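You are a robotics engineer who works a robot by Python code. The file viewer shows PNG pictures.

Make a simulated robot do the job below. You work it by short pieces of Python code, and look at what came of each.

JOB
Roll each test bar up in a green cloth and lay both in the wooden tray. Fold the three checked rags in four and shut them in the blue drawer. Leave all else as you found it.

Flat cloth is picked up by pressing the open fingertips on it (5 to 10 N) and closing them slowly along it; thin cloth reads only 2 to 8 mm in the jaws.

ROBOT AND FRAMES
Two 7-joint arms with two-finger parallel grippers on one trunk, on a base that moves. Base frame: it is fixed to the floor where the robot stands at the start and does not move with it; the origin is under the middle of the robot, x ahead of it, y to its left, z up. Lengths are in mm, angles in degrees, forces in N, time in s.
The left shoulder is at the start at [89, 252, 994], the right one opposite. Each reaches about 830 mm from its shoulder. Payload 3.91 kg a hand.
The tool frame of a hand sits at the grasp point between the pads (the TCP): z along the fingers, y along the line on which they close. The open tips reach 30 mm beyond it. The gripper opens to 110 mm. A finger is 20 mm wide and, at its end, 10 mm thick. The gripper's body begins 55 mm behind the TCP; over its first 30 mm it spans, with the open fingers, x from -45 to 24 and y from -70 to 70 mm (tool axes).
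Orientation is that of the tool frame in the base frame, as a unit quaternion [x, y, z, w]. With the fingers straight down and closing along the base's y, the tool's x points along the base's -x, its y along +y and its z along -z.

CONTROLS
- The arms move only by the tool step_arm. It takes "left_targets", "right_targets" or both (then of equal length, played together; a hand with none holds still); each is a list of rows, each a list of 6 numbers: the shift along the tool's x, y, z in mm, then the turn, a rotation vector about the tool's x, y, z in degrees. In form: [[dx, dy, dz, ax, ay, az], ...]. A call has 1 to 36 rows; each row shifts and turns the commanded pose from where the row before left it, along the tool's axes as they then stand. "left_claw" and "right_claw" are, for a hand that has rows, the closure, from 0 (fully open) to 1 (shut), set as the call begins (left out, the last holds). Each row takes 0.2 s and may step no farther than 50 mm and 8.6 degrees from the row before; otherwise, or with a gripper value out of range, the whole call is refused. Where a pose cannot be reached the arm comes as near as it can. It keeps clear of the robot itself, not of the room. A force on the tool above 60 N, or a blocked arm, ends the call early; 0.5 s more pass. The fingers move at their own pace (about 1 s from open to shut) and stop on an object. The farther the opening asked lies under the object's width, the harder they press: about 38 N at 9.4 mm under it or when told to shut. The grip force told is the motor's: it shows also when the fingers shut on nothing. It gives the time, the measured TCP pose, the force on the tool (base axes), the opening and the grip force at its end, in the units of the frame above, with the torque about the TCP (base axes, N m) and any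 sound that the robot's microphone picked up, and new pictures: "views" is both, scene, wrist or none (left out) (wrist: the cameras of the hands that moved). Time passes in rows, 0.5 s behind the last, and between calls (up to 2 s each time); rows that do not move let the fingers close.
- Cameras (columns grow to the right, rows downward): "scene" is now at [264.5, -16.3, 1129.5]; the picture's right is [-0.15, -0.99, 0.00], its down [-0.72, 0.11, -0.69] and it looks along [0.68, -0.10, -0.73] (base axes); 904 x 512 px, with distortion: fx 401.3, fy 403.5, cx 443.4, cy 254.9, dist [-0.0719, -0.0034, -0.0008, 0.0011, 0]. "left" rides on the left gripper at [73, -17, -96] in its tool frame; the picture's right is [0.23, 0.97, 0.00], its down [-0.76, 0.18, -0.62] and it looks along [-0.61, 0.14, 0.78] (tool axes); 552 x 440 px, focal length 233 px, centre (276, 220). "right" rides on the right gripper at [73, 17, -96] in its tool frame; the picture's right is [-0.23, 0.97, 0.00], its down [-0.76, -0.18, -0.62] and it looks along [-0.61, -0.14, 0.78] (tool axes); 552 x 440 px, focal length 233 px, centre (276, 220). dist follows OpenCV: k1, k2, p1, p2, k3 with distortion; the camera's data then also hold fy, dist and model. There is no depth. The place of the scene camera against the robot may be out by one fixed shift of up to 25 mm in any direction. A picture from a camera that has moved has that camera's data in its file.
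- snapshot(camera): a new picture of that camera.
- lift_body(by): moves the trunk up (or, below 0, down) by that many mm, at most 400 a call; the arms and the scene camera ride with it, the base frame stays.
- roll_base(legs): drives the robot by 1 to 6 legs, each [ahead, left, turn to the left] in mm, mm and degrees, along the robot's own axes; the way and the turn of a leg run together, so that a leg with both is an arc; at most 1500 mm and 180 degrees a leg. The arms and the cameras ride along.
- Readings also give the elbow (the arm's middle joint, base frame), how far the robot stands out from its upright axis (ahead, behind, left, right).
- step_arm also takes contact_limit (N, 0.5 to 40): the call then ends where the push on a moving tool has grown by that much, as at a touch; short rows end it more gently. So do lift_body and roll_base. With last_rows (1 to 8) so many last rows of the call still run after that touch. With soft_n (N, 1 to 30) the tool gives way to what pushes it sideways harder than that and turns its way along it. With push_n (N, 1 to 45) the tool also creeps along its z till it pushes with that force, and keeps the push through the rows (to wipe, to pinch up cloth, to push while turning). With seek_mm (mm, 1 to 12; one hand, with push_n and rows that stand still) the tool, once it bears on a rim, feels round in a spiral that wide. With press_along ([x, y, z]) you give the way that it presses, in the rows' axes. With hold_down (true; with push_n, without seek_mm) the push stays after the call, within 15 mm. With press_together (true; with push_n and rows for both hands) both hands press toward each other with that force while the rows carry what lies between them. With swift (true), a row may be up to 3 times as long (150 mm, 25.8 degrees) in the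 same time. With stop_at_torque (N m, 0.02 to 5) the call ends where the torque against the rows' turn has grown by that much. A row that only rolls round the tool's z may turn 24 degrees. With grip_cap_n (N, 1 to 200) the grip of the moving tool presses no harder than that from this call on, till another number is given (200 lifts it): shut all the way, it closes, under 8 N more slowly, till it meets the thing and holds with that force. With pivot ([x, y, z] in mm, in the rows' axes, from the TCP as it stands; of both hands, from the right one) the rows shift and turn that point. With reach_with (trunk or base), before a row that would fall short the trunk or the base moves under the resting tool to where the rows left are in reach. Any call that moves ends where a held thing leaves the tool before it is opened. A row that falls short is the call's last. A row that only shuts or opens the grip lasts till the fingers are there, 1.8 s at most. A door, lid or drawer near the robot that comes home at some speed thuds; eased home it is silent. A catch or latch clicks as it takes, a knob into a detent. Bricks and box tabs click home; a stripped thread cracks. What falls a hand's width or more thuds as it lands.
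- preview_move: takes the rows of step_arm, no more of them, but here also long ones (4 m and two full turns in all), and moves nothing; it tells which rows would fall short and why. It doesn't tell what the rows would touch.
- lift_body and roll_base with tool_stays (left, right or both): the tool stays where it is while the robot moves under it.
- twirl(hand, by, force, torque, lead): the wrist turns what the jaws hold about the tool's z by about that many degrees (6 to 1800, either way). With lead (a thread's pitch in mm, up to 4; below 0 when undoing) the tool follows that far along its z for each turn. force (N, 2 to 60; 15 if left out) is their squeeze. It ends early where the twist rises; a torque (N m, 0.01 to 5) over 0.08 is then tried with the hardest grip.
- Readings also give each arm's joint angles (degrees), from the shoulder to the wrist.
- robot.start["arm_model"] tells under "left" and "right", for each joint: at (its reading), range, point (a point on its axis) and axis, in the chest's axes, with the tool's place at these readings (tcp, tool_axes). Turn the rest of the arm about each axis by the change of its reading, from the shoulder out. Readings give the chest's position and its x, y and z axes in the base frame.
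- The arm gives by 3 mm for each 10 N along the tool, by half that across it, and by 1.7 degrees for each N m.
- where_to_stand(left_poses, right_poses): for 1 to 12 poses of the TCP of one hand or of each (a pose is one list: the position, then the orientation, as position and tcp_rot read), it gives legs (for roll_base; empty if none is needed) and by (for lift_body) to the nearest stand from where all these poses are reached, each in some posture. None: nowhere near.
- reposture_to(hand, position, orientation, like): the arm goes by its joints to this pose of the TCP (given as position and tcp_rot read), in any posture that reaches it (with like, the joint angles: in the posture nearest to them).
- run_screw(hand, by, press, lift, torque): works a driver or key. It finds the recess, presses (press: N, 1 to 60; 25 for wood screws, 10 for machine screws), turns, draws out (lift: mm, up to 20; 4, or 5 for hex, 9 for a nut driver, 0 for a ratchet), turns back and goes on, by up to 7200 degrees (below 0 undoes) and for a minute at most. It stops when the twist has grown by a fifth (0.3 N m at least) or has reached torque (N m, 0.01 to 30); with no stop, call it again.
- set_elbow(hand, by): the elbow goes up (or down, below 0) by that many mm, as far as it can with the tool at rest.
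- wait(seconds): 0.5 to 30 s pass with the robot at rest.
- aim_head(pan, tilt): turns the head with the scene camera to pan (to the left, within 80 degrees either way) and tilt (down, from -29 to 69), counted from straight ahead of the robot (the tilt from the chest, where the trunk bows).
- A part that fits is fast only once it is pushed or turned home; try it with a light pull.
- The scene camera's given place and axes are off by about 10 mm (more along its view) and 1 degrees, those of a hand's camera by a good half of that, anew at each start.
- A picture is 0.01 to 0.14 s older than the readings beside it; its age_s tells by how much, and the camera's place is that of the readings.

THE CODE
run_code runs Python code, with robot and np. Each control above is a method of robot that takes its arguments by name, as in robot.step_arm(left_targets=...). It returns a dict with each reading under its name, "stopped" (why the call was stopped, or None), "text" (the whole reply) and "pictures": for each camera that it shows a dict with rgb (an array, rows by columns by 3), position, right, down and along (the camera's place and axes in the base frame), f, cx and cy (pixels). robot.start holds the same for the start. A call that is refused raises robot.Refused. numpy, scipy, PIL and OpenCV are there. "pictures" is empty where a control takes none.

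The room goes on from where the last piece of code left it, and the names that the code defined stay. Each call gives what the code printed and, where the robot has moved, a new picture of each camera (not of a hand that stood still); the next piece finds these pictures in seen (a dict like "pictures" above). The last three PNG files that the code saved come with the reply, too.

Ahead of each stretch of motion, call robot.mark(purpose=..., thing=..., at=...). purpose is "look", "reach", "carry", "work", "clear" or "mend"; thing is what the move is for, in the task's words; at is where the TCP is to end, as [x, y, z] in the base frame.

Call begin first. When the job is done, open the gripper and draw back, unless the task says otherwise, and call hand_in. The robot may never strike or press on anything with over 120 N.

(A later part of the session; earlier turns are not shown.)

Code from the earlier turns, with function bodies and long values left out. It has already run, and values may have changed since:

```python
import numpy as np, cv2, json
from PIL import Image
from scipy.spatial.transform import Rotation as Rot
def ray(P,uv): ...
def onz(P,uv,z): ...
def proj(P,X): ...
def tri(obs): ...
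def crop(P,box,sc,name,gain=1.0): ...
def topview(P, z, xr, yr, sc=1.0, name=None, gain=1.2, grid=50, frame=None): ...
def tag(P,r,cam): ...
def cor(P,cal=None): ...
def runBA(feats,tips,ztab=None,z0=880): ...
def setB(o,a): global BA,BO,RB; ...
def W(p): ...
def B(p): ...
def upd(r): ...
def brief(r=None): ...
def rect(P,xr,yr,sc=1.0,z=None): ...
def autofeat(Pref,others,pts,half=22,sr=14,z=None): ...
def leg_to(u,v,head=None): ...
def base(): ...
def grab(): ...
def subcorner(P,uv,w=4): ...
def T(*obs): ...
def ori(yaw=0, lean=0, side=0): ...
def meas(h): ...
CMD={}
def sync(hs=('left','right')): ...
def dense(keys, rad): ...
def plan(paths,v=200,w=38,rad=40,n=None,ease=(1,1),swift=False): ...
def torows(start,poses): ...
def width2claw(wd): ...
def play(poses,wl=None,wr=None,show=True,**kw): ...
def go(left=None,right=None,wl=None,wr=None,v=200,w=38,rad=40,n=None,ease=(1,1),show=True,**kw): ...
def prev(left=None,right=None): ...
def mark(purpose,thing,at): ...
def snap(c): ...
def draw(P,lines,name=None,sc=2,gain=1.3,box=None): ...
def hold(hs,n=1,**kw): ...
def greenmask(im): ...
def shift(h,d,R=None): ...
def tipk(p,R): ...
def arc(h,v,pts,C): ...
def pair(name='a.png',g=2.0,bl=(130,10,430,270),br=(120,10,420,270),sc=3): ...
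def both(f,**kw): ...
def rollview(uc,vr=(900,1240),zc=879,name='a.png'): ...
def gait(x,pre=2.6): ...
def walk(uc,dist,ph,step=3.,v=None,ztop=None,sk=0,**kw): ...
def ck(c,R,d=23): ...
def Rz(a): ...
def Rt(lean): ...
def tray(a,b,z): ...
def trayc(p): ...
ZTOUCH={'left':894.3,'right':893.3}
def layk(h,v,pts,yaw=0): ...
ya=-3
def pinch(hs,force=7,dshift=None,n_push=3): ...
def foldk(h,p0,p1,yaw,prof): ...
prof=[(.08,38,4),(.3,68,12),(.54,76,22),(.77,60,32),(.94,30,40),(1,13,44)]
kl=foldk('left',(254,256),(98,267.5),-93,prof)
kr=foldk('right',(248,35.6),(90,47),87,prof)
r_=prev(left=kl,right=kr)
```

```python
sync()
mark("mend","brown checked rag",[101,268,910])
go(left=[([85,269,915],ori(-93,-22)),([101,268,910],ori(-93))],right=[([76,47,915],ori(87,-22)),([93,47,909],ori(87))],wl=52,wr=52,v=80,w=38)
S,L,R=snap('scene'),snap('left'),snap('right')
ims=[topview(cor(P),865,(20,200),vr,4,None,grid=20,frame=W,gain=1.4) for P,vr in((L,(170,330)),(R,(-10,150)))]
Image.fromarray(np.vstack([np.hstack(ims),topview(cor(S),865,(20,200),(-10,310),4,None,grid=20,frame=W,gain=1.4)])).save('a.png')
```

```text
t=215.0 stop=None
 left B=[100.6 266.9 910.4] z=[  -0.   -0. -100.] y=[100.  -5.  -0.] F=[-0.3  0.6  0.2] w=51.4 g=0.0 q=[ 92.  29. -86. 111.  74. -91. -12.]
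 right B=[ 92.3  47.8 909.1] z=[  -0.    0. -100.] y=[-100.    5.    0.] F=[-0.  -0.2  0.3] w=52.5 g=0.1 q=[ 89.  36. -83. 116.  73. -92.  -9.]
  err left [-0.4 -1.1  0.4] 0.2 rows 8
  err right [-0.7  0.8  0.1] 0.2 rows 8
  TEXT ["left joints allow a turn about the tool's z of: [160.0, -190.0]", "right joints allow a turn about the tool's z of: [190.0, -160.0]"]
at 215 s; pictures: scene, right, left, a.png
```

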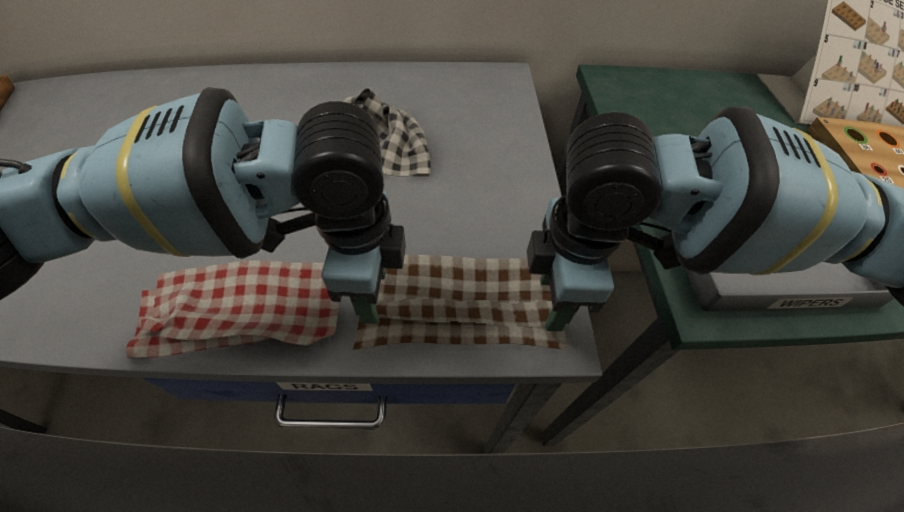

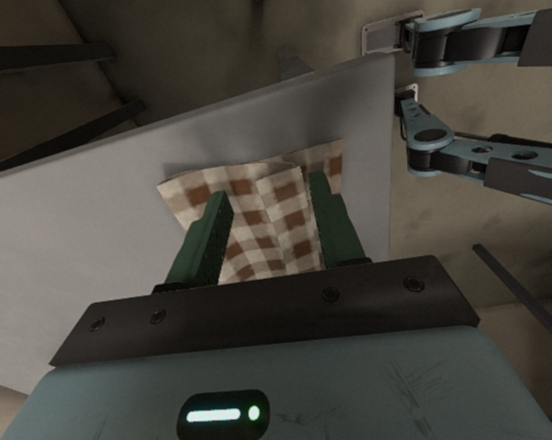

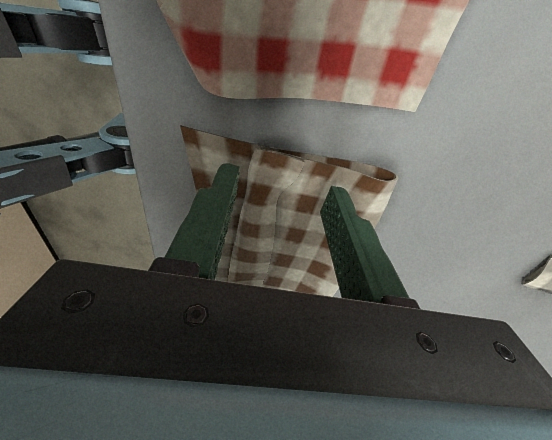

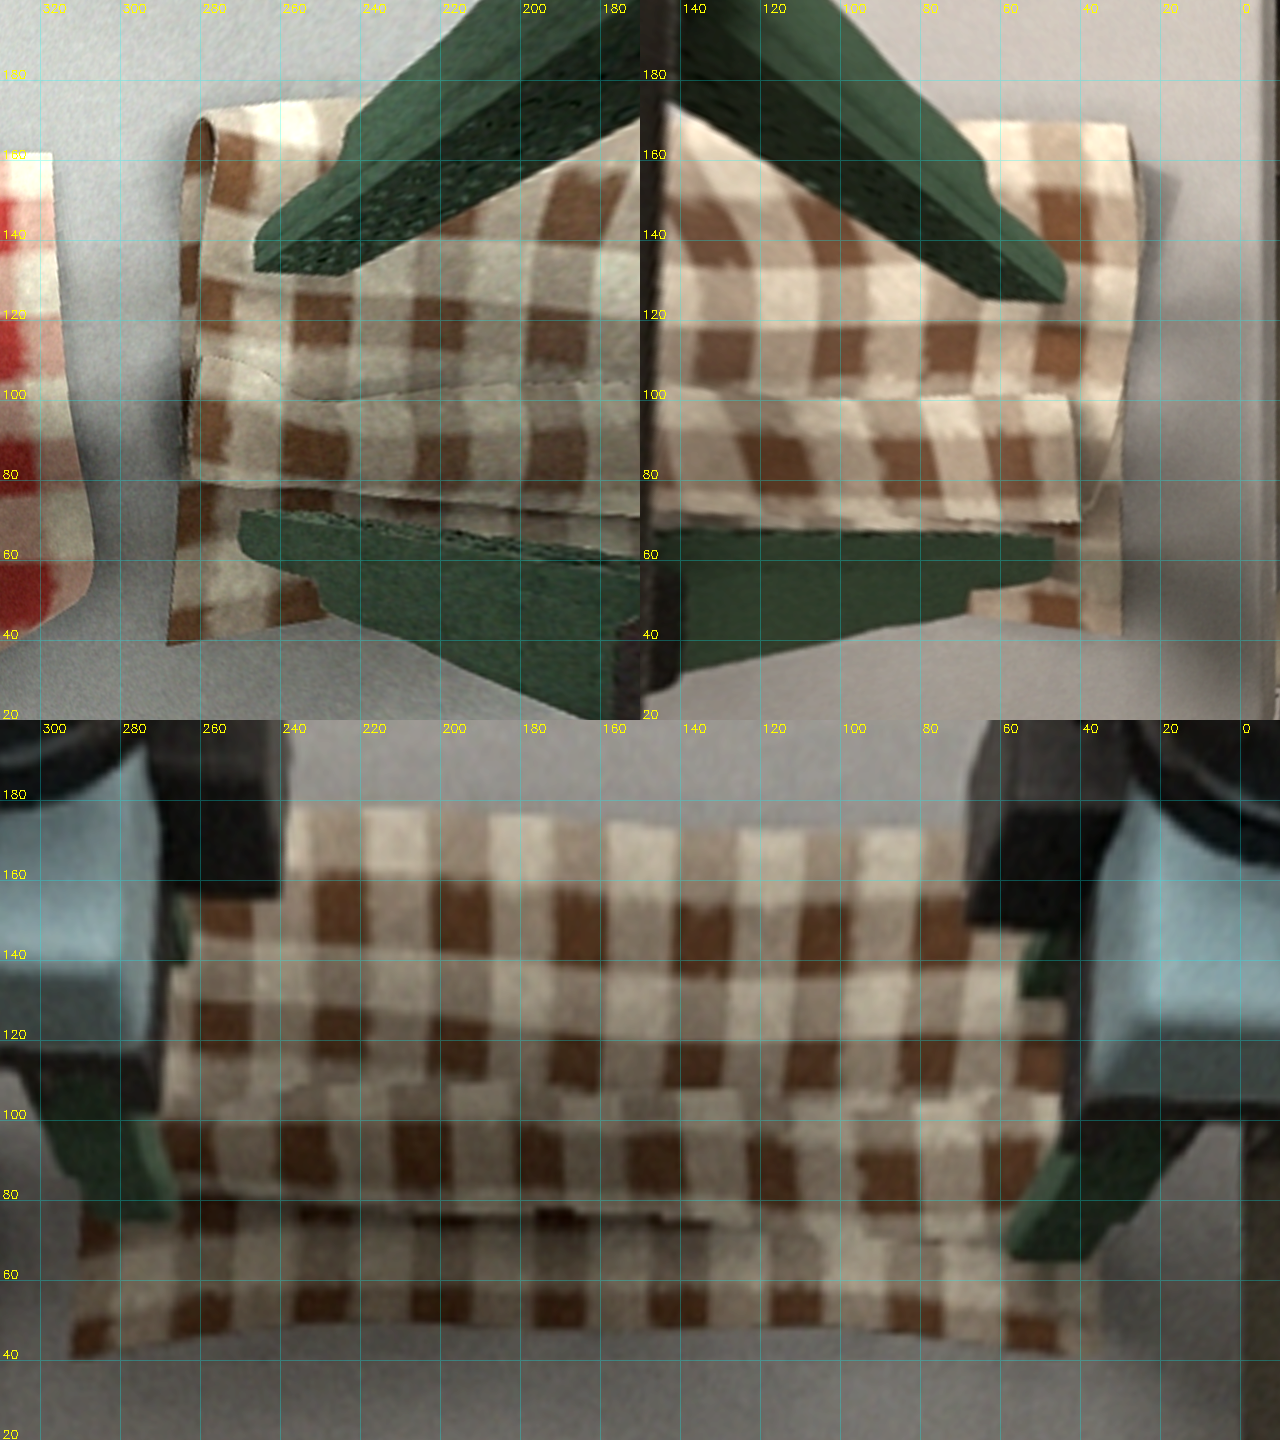

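```python
sync()
go(left=[([104,266,897.5],ori(-93))],right=[([96,50,896.5],ori(87))],n=3,wl=57,wr=57,show=False)
hold(['left','right'],3,push_n=3)
poses={h:[shift(h,[x,-x*.05,0]) for x in(5,10)] for h in('left','right')}
play(poses,wl=37,wr=37,push_n=3,show=False)
poses={h:[shift(h,[x,-x*.05,0]) for x in(5,10)] for h in('left','right')}
play(poses,wl=17,wr=17,push_n=3)
S,L,R=snap('scene'),snap('left'),snap('right');pair(g=1.4,bl=(160,90,420,290),br=(130,90,390,290),sc=4);crop(S,(330,230,600,370),5,'b.png',1.4)
```

```text
TEXT ["left joints allow a turn about the tool's z of: [160.0, -190.0]", "right joints allow a turn about the tool's z of: [190.0, -160.0]"]
t=217.3 stop=None
 left B=[104.  267.  895.9] z=[   0.   -0. -100.] y=[100.  -5.   0.] F=[-0.3  0.7  1.1] w=56.6 g=0.0 q=[ 91.  29. -87. 110.  72. -90. -13.]
 right B=[ 96.4  49.4 894.7] z=[  -0.    0. -100.] y=[-100.    5.    0.] F=[0.1 0.1 2.2] w=57.4 g=0.0 q=[ 88.  36. -84. 114.  71. -91. -10.]
  err left [0. 0. 0.] 0.0 rows 3
  err right [0. 0. 0.] 0.0 rows 3
  TEXT ["left joints allow a turn about the tool's z of: [160.0, -200.0]", "right joints allow a turn about the tool's z of: [190.0, -160.0]"]
  TEXT ["left joints allow a turn about the tool's z of: [160.0, -200.0]", "right joints allow a turn about the tool's z of: [190.0, -160.0]"]
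t=219.4 stop=None
 left B=[123.8 265.7 895.8] z=[   0.    0. -100.] y=[100.  -5.   0.] F=[-1.4  0.7  3.4] w=16.6 g=1.5 q=[ 91.  28. -86. 105.  73. -90. -16.]
 right B=[115.8  48.5 894.2] z=[   1.   -0. -100.] y=[-100.    5.   -1.] F=[-0.5 -0.2  3. ] w=17.8 g=1.8 q=[ 89.  35. -83. 110.  71. -91. -12.]
  err left [0. 0. 0.] 0.0 rows 2
  err right [0. 0. 0.] 0.0 rows 2
  TEXT ["left joints allow a turn about the tool's z of: [160.0, -200.0]", "right joints allow a turn about the tool's z of: [190.0, -160.0]"]
at 219 s; pictures: scene, right, left, b.png
```

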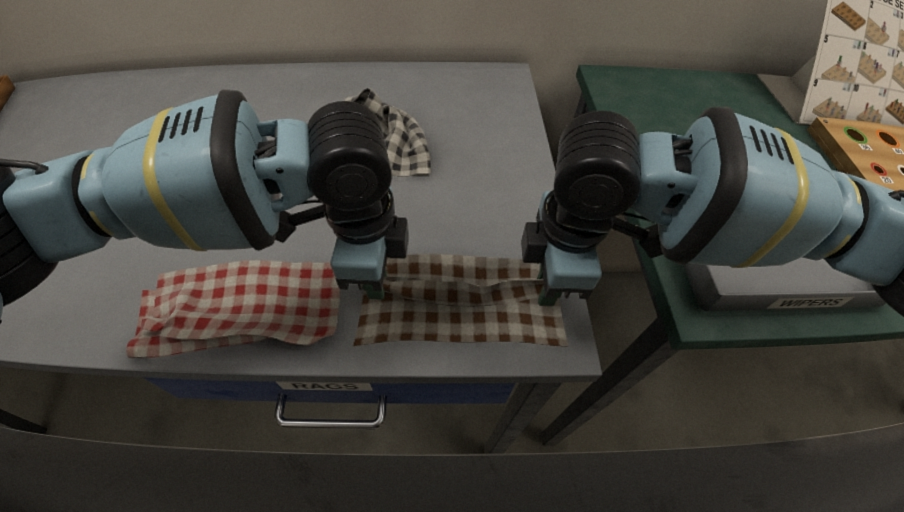

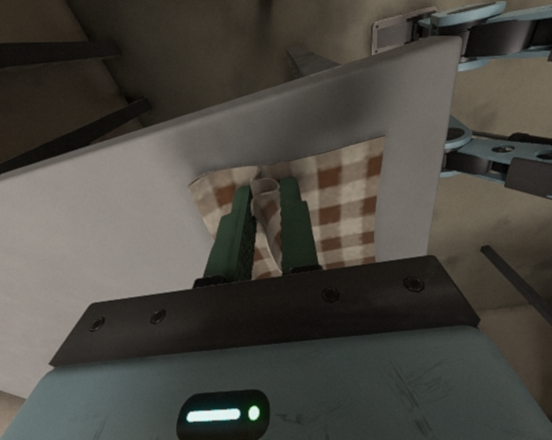

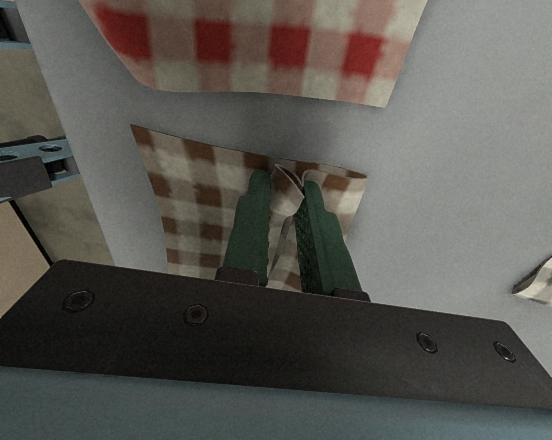

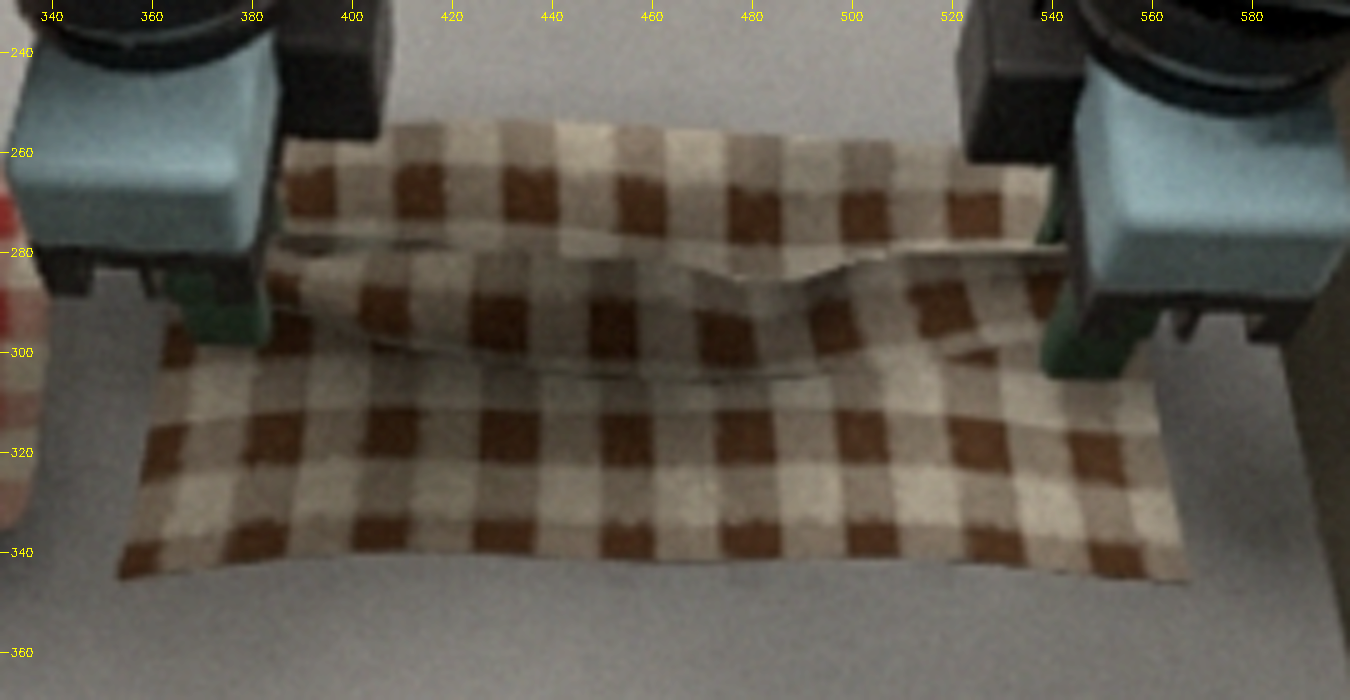

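```python
pair(g=1.9,bl=(235,140,345,300),br=(215,140,325,300),sc=8)
```

```text
at 219 s; pictures: a.png
```

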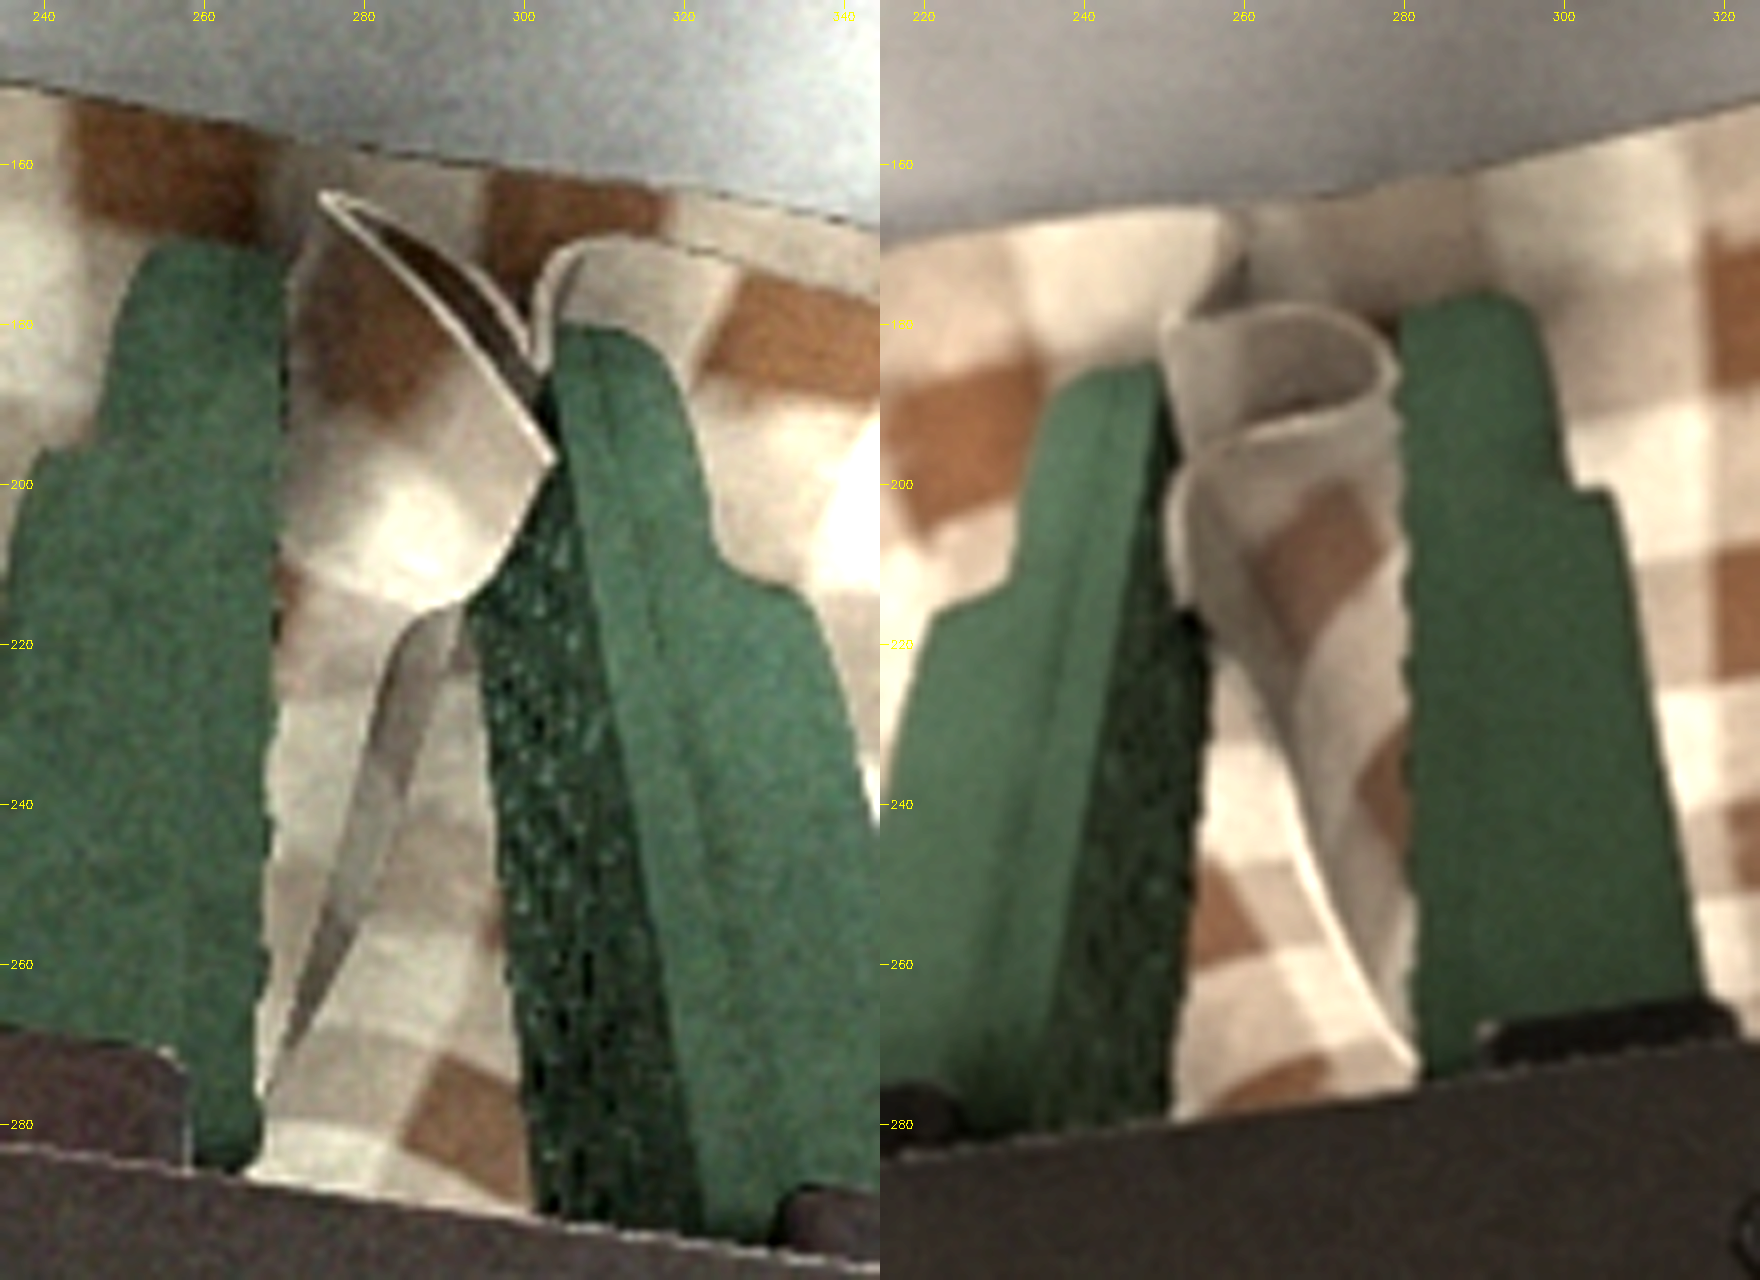

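```python
poses={h:[shift(h,[x,-x*.05,0]) for x in(3,6,6)] for h in('left','right')}
play(poses,wl=0,wr=0,push_n=3,grip_cap_n=35)
for h in CMD: CMD[h]=(CMD[h][0]-[0,0,1],CMD[h][1])
go(left=[tipk([128,265.5,873],ori(-93,-24))],right=[tipk([120,48.5,872],ori(87,-24))],w=30,show=False)
S,L,R=snap('scene'),snap('left'),snap('right');pair(g=1.9,bl=(215,130,365,300),br=(195,130,345,300),sc=6);crop(S,(330,230,600,370),5,'b.png',1.4)
```

```text
t=220.5 stop=None
 left B=[129.7 265.8 895.5] z=[   0.   -0. -100.] y=[100.  -5.   0.] F=[-1.  -0.1  3.4] w=4.1 g=11.7 q=[ 92.  28. -86. 104.  73. -89. -17.]
 right B=[121.7  48.9 894.8] z=[   0.    0. -100.] y=[-100.    5.   -0.] F=[-0.9  0.6  3.7] w=10.7 g=37.5 q=[ 89.  34. -83. 109.  71. -90. -13.]
  err left [0. 0. 0.] 0.0 rows 3
  err right [0. 0. 0.] 0.0 rows 3
  TEXT ["left joints allow a turn about the tool's z of: [150.0, -200.0]", "right joints allow a turn about the tool's z of: [200.0, -160.0]"]
  TEXT ["left joints allow a turn about the tool's z of: [210.0, -240.0]", "right joints allow a turn about the tool's z of: [240.0, -210.0]"]
at 222 s; pictures: scene, right, left, a.png, b.png
```

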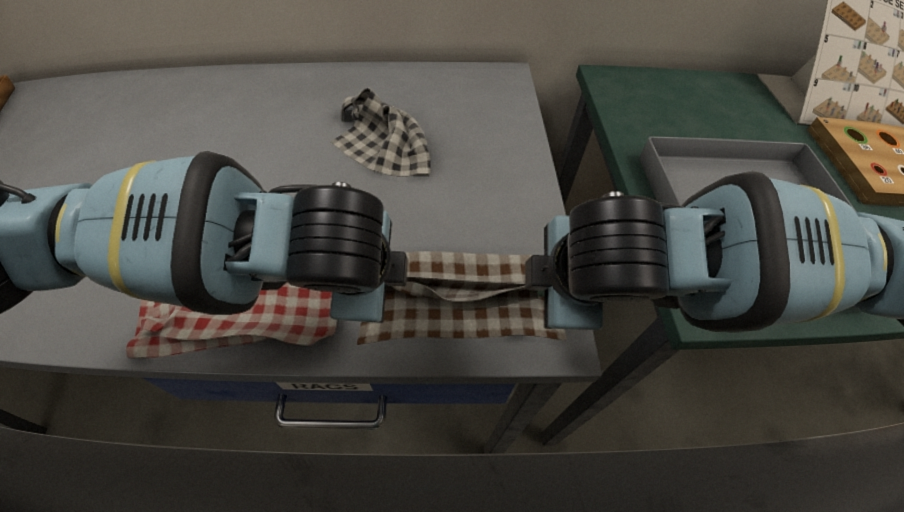

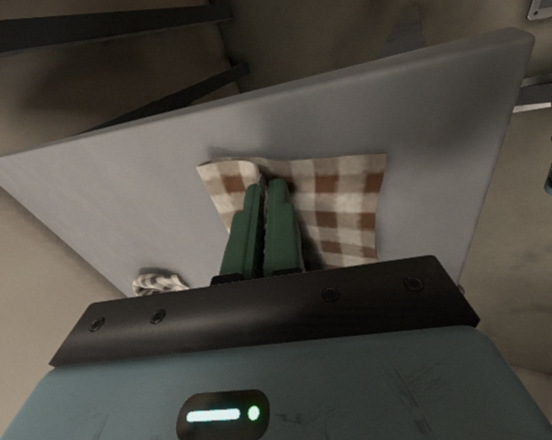

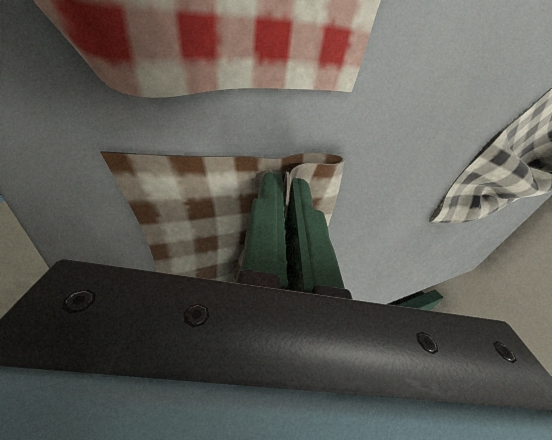

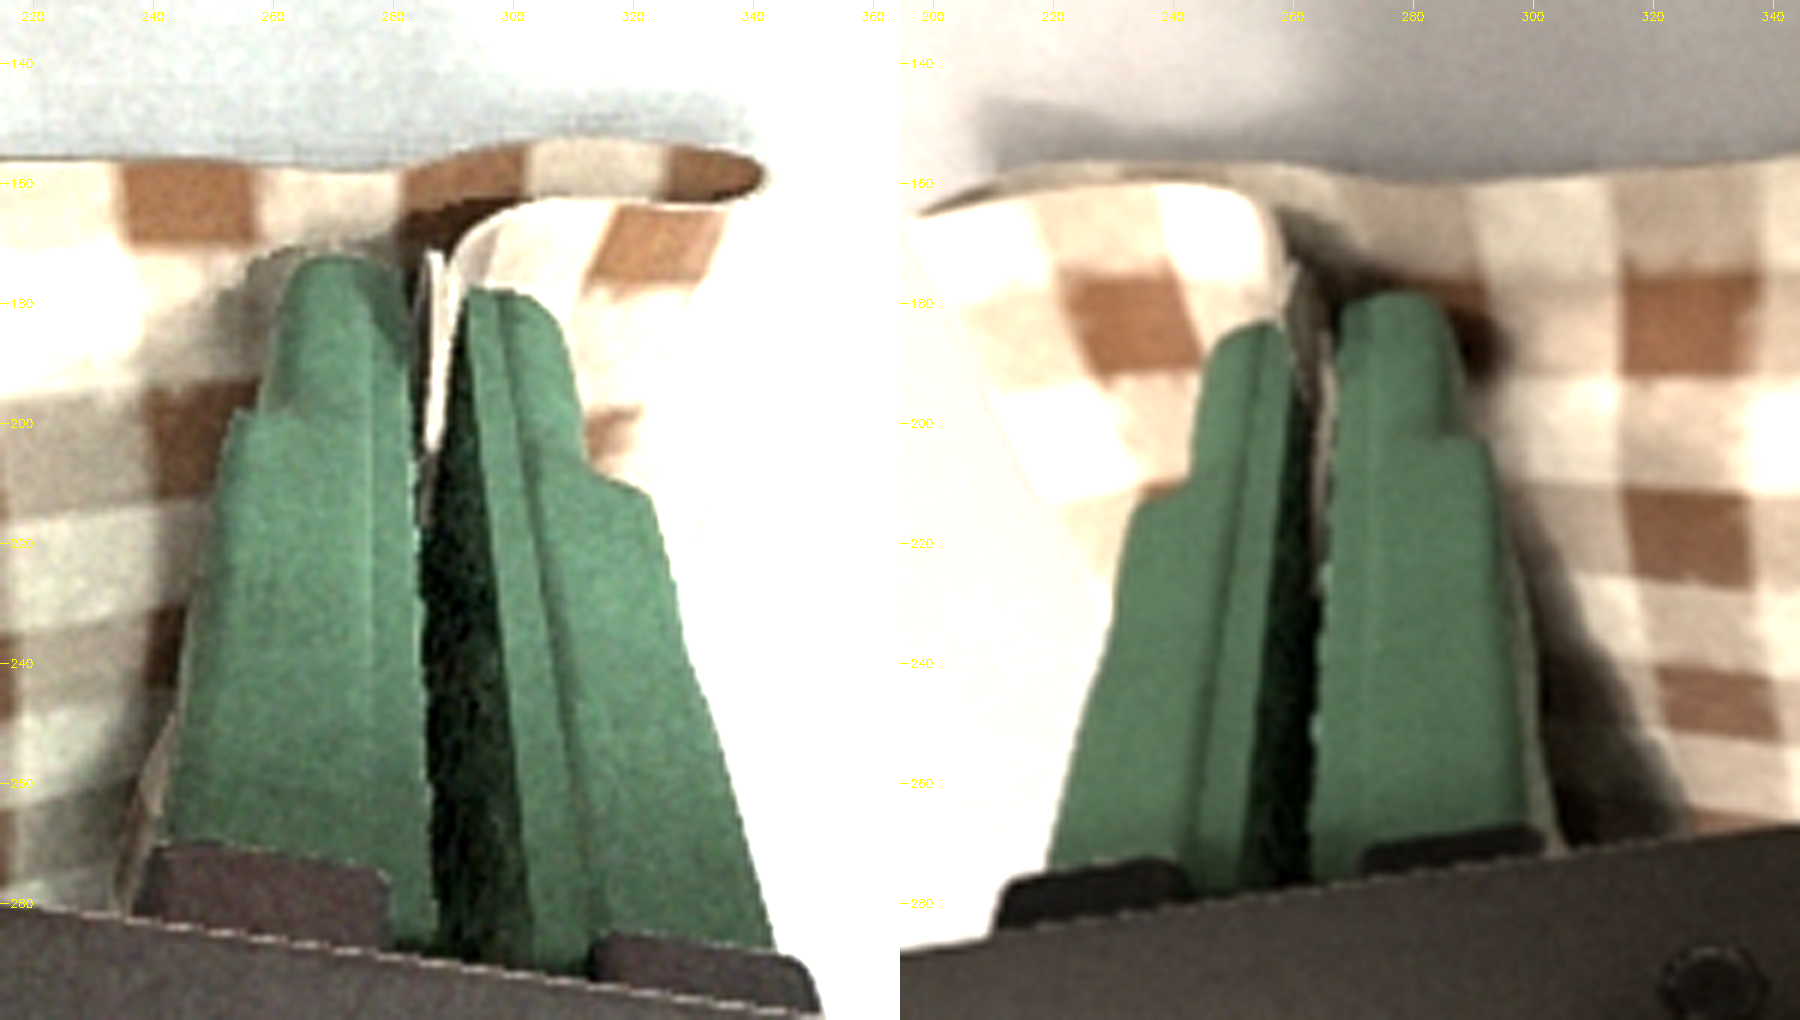

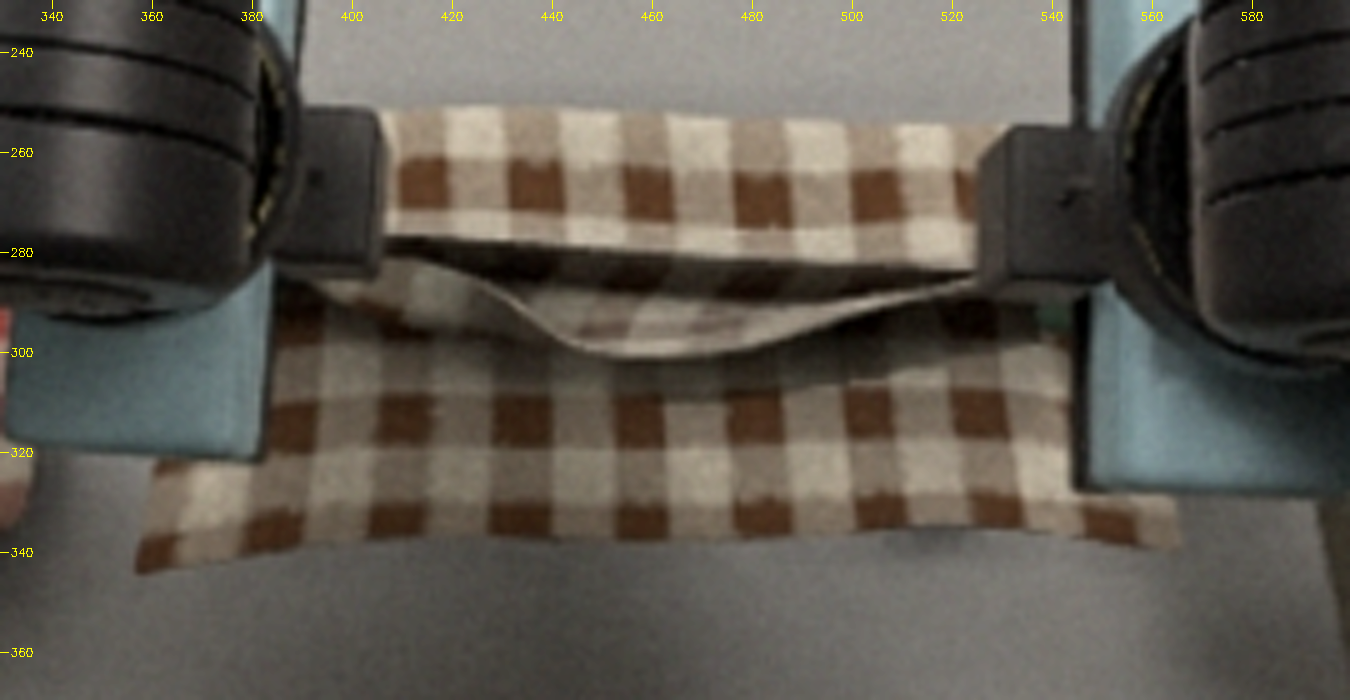

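```python
go(left=[tipk([108,266,888],ori(-93,-24)),tipk([92,267,893],ori(-93,-15))],right=[tipk([100,49,887],ori(87,-24)),tipk([84,50,892],ori(87,-15))],n=4,ease=(0,1),wl=70,wr=70,rad=5)
S,L,R=snap('scene'),snap('left'),snap('right');pair(g=1.5,bl=(160,100,420,300),br=(130,100,390,300),sc=4);crop(S,(330,230,600,370),5,'b.png',1.4)
```

```text
t=223.4 stop=None
 left B=[ 85.3 266.1 922.7] z=[ 26.   0. -97.] y=[96. -5. 26.] F=[-0.3  0.3  0. ] w=70.3 g=0.0 q=[ 93.  31. -88. 124.  58. -93.  -1.]
 right B=[ 77.   49.3 921. ] z=[ 26.  -0. -97.] y=[-96.   5. -26.] F=[ 0.3 -0.3  0.4] w=70.3 g=0.0 q=[ 89.  38. -85. 129.  56. -94.   2.]
  err left [ 1.1 -0.9  0.7] 0.1 rows 4
  err right [ 0.8 -0.7  0. ] 0.3 rows 4
  TEXT ["left joints allow a turn about the tool's z of: [200.0, -190.0]", "right joints allow a turn about the tool's z of: [190.0, -200.0]"]
at 223 s; pictures: scene, right, left, b.png
```

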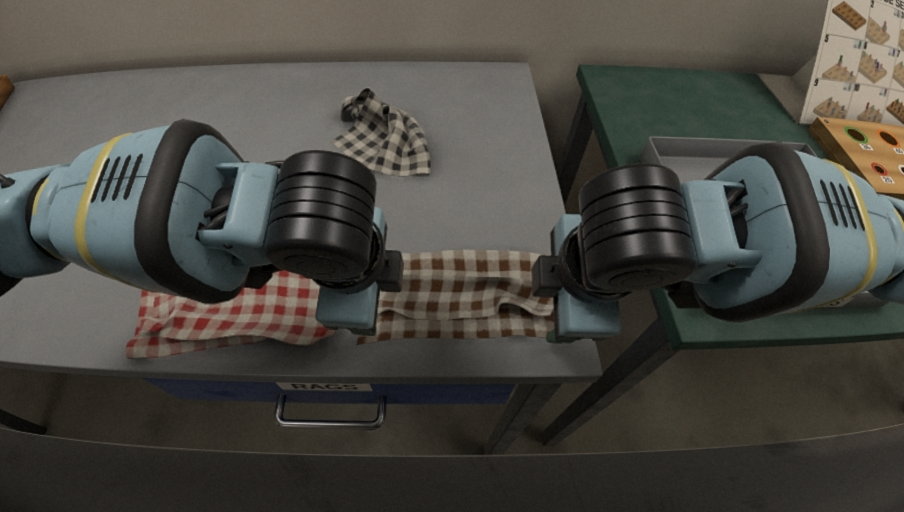

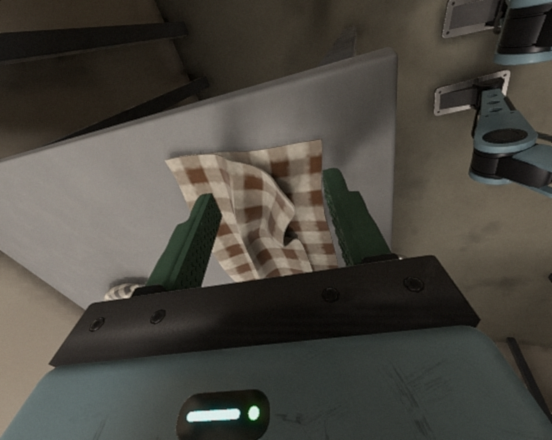

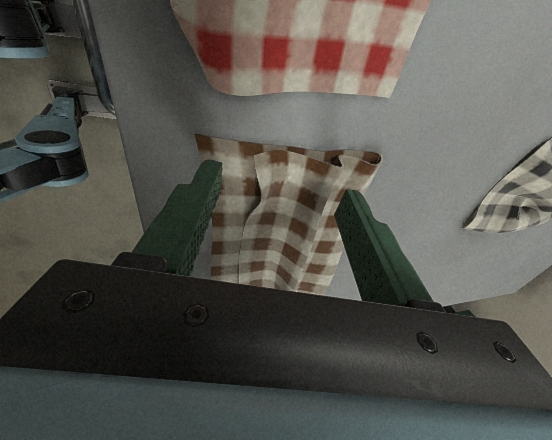

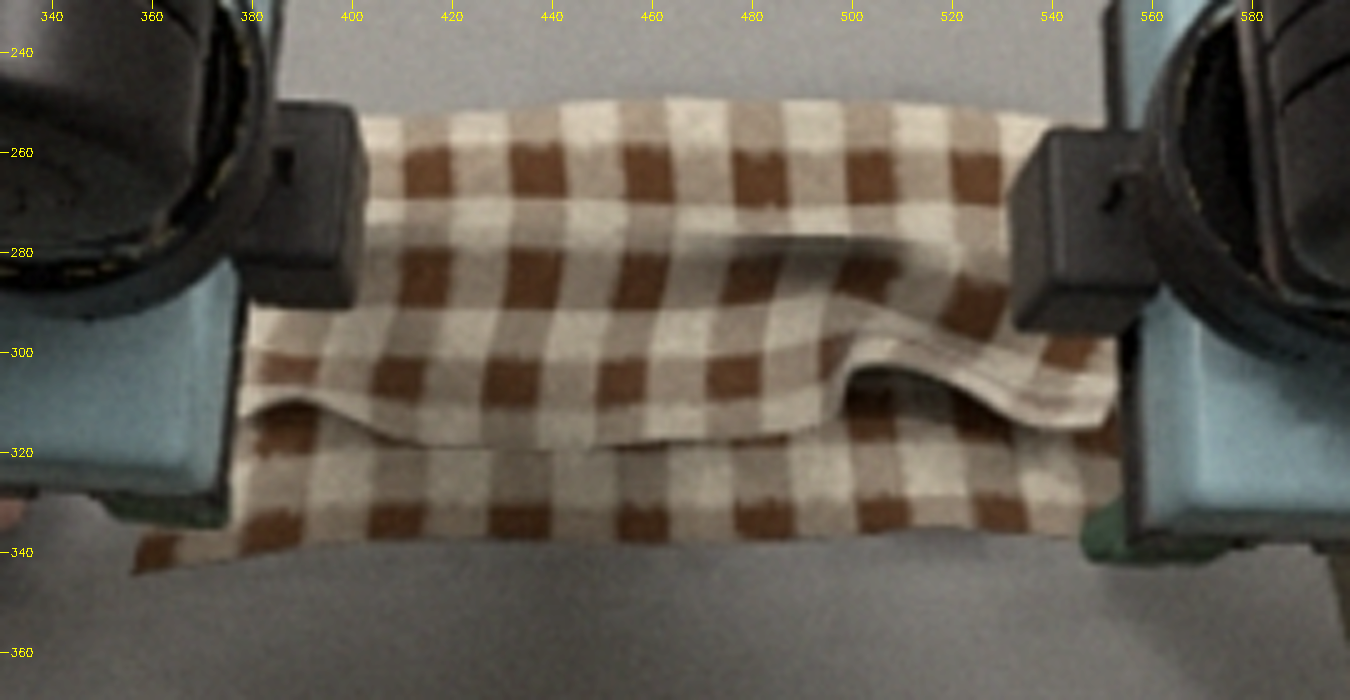

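```python
ims=[topview(cor(P),867,(20,200),vr,4,None,grid=20,frame=W,gain=1.4) for P,vr in((L,(170,330)),(R,(-10,150)))]
Image.fromarray(np.vstack([np.hstack(ims),topview(cor(S),867,(20,200),(-10,310),4,None,grid=20,frame=W,gain=1.4)])).save('a.png')
pair('b.png',g=1.6,bl=(180,120,400,300),br=(150,120,370,300),sc=4)
```

```text
at 223 s; pictures: a.png, b.png
```

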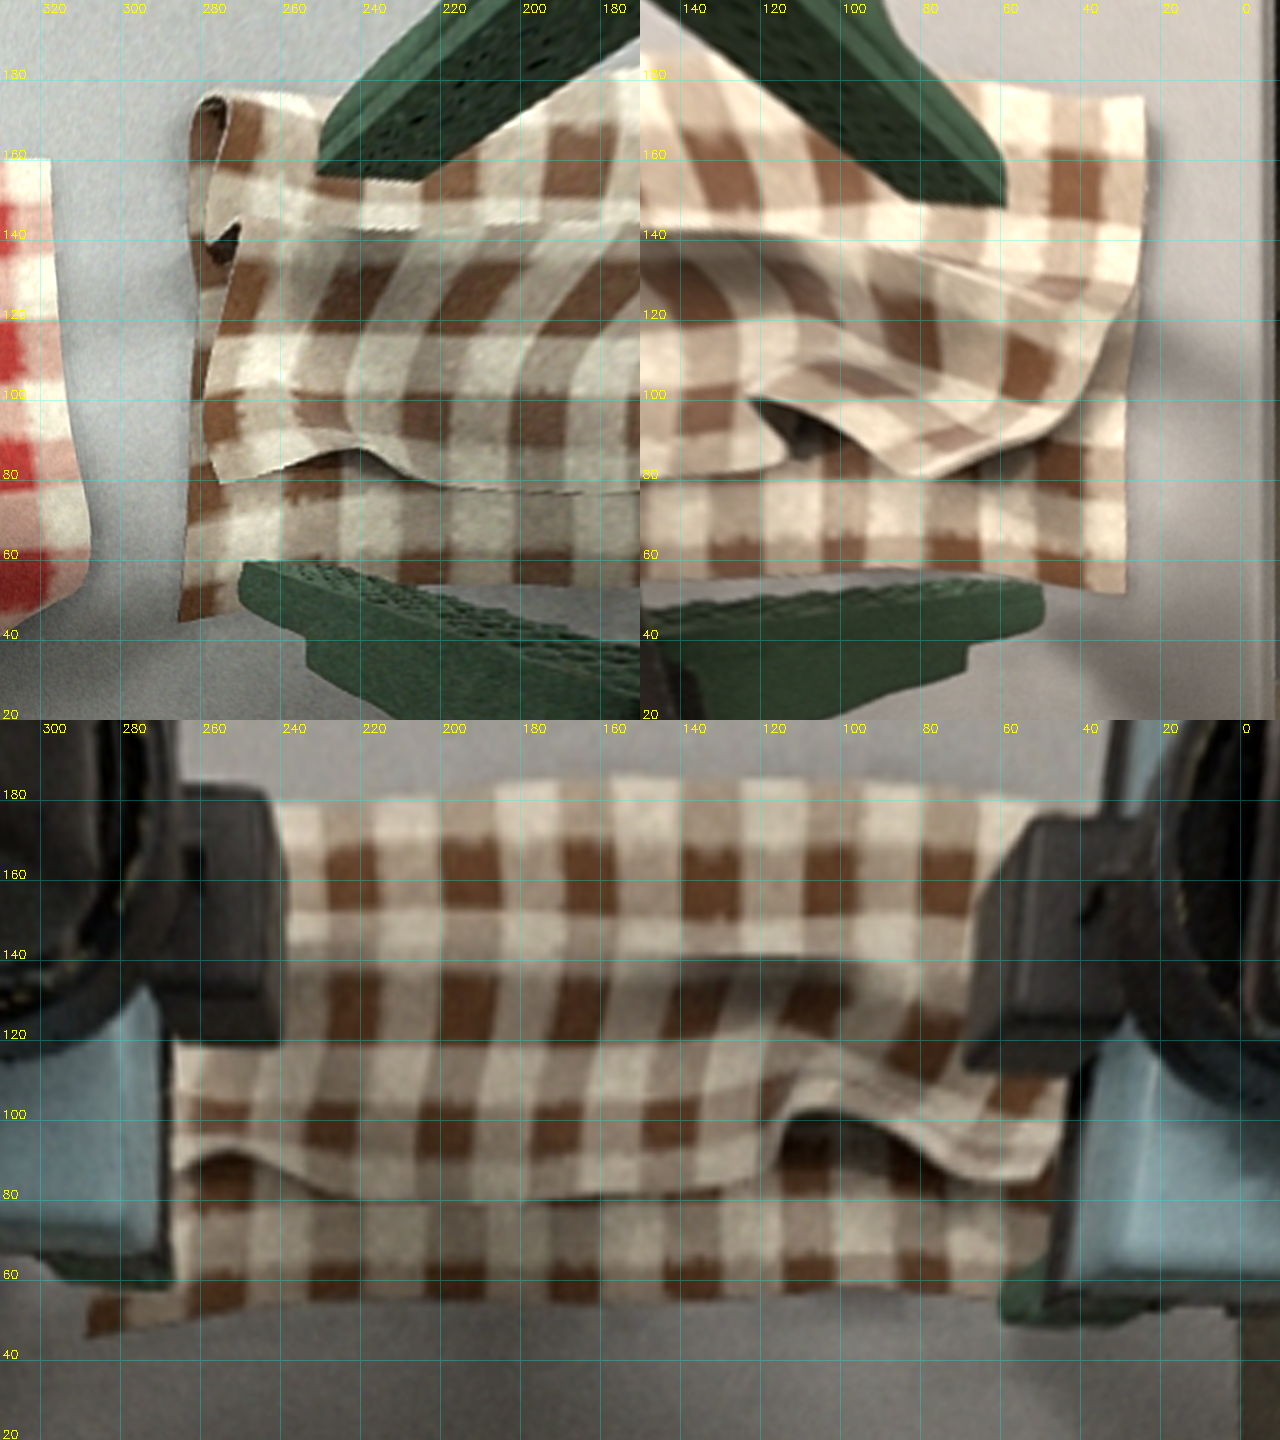

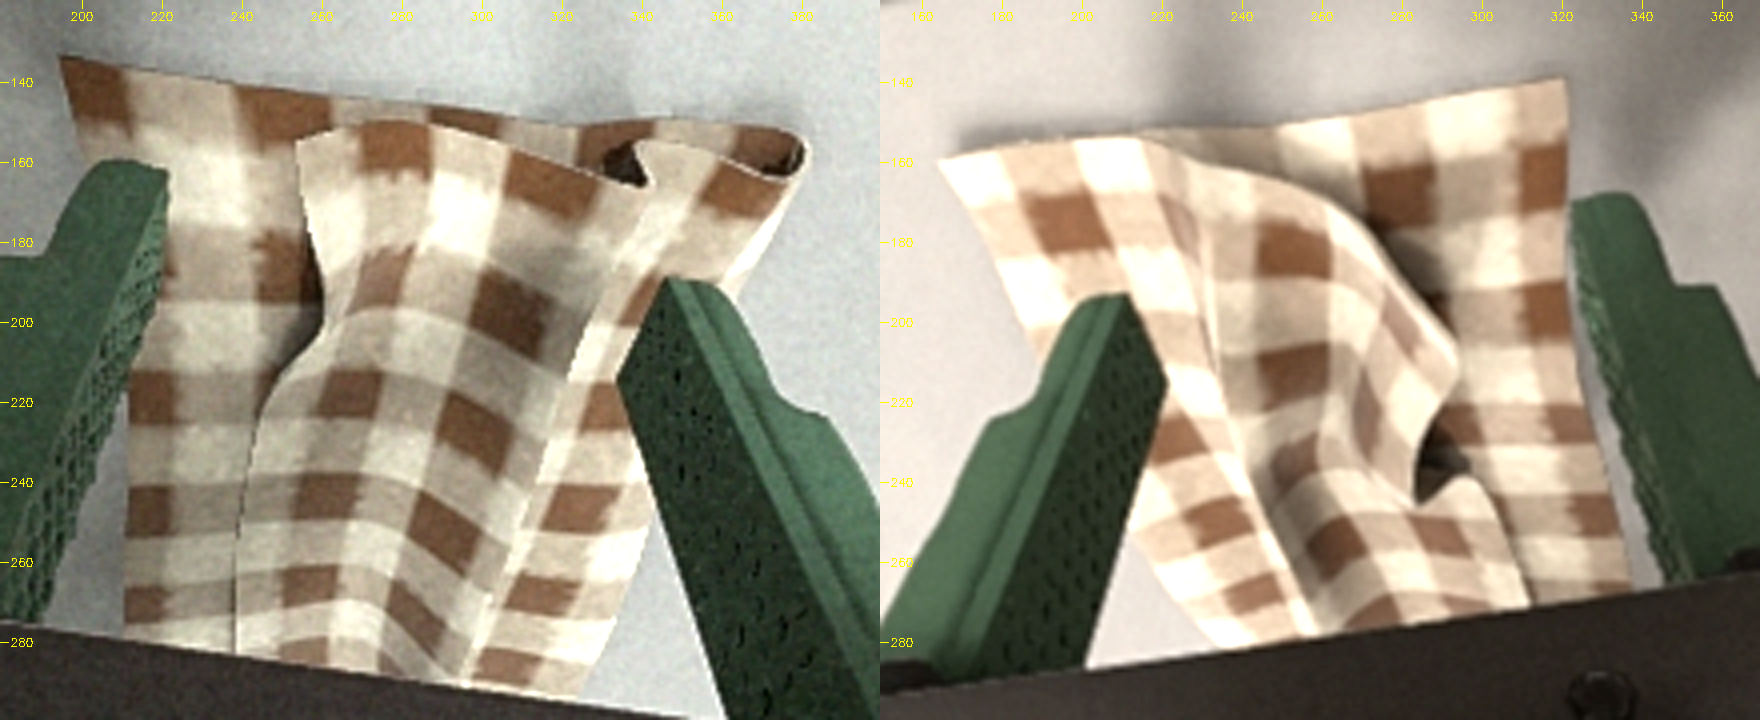

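```python
sync()
mark("work","smooth the brown checked rag",[126,266,896])
go(left=[([126,264,925],ori(-93))],right=[([131,55,922],ori(87))],wl=62,wr=60,v=80,show=False)
S,L,R=snap('scene'),snap('left'),snap('right')
pair('b.png',g=1.6,bl=(160,100,400,300),br=(170,100,410,300),sc=4)
```

```text
TEXT ["left joints allow a turn about the tool's z of: [150.0, -190.0]", "right joints allow a turn about the tool's z of: [190.0, -160.0]"]
at 225 s; pictures: scene, right, left, b.png
```

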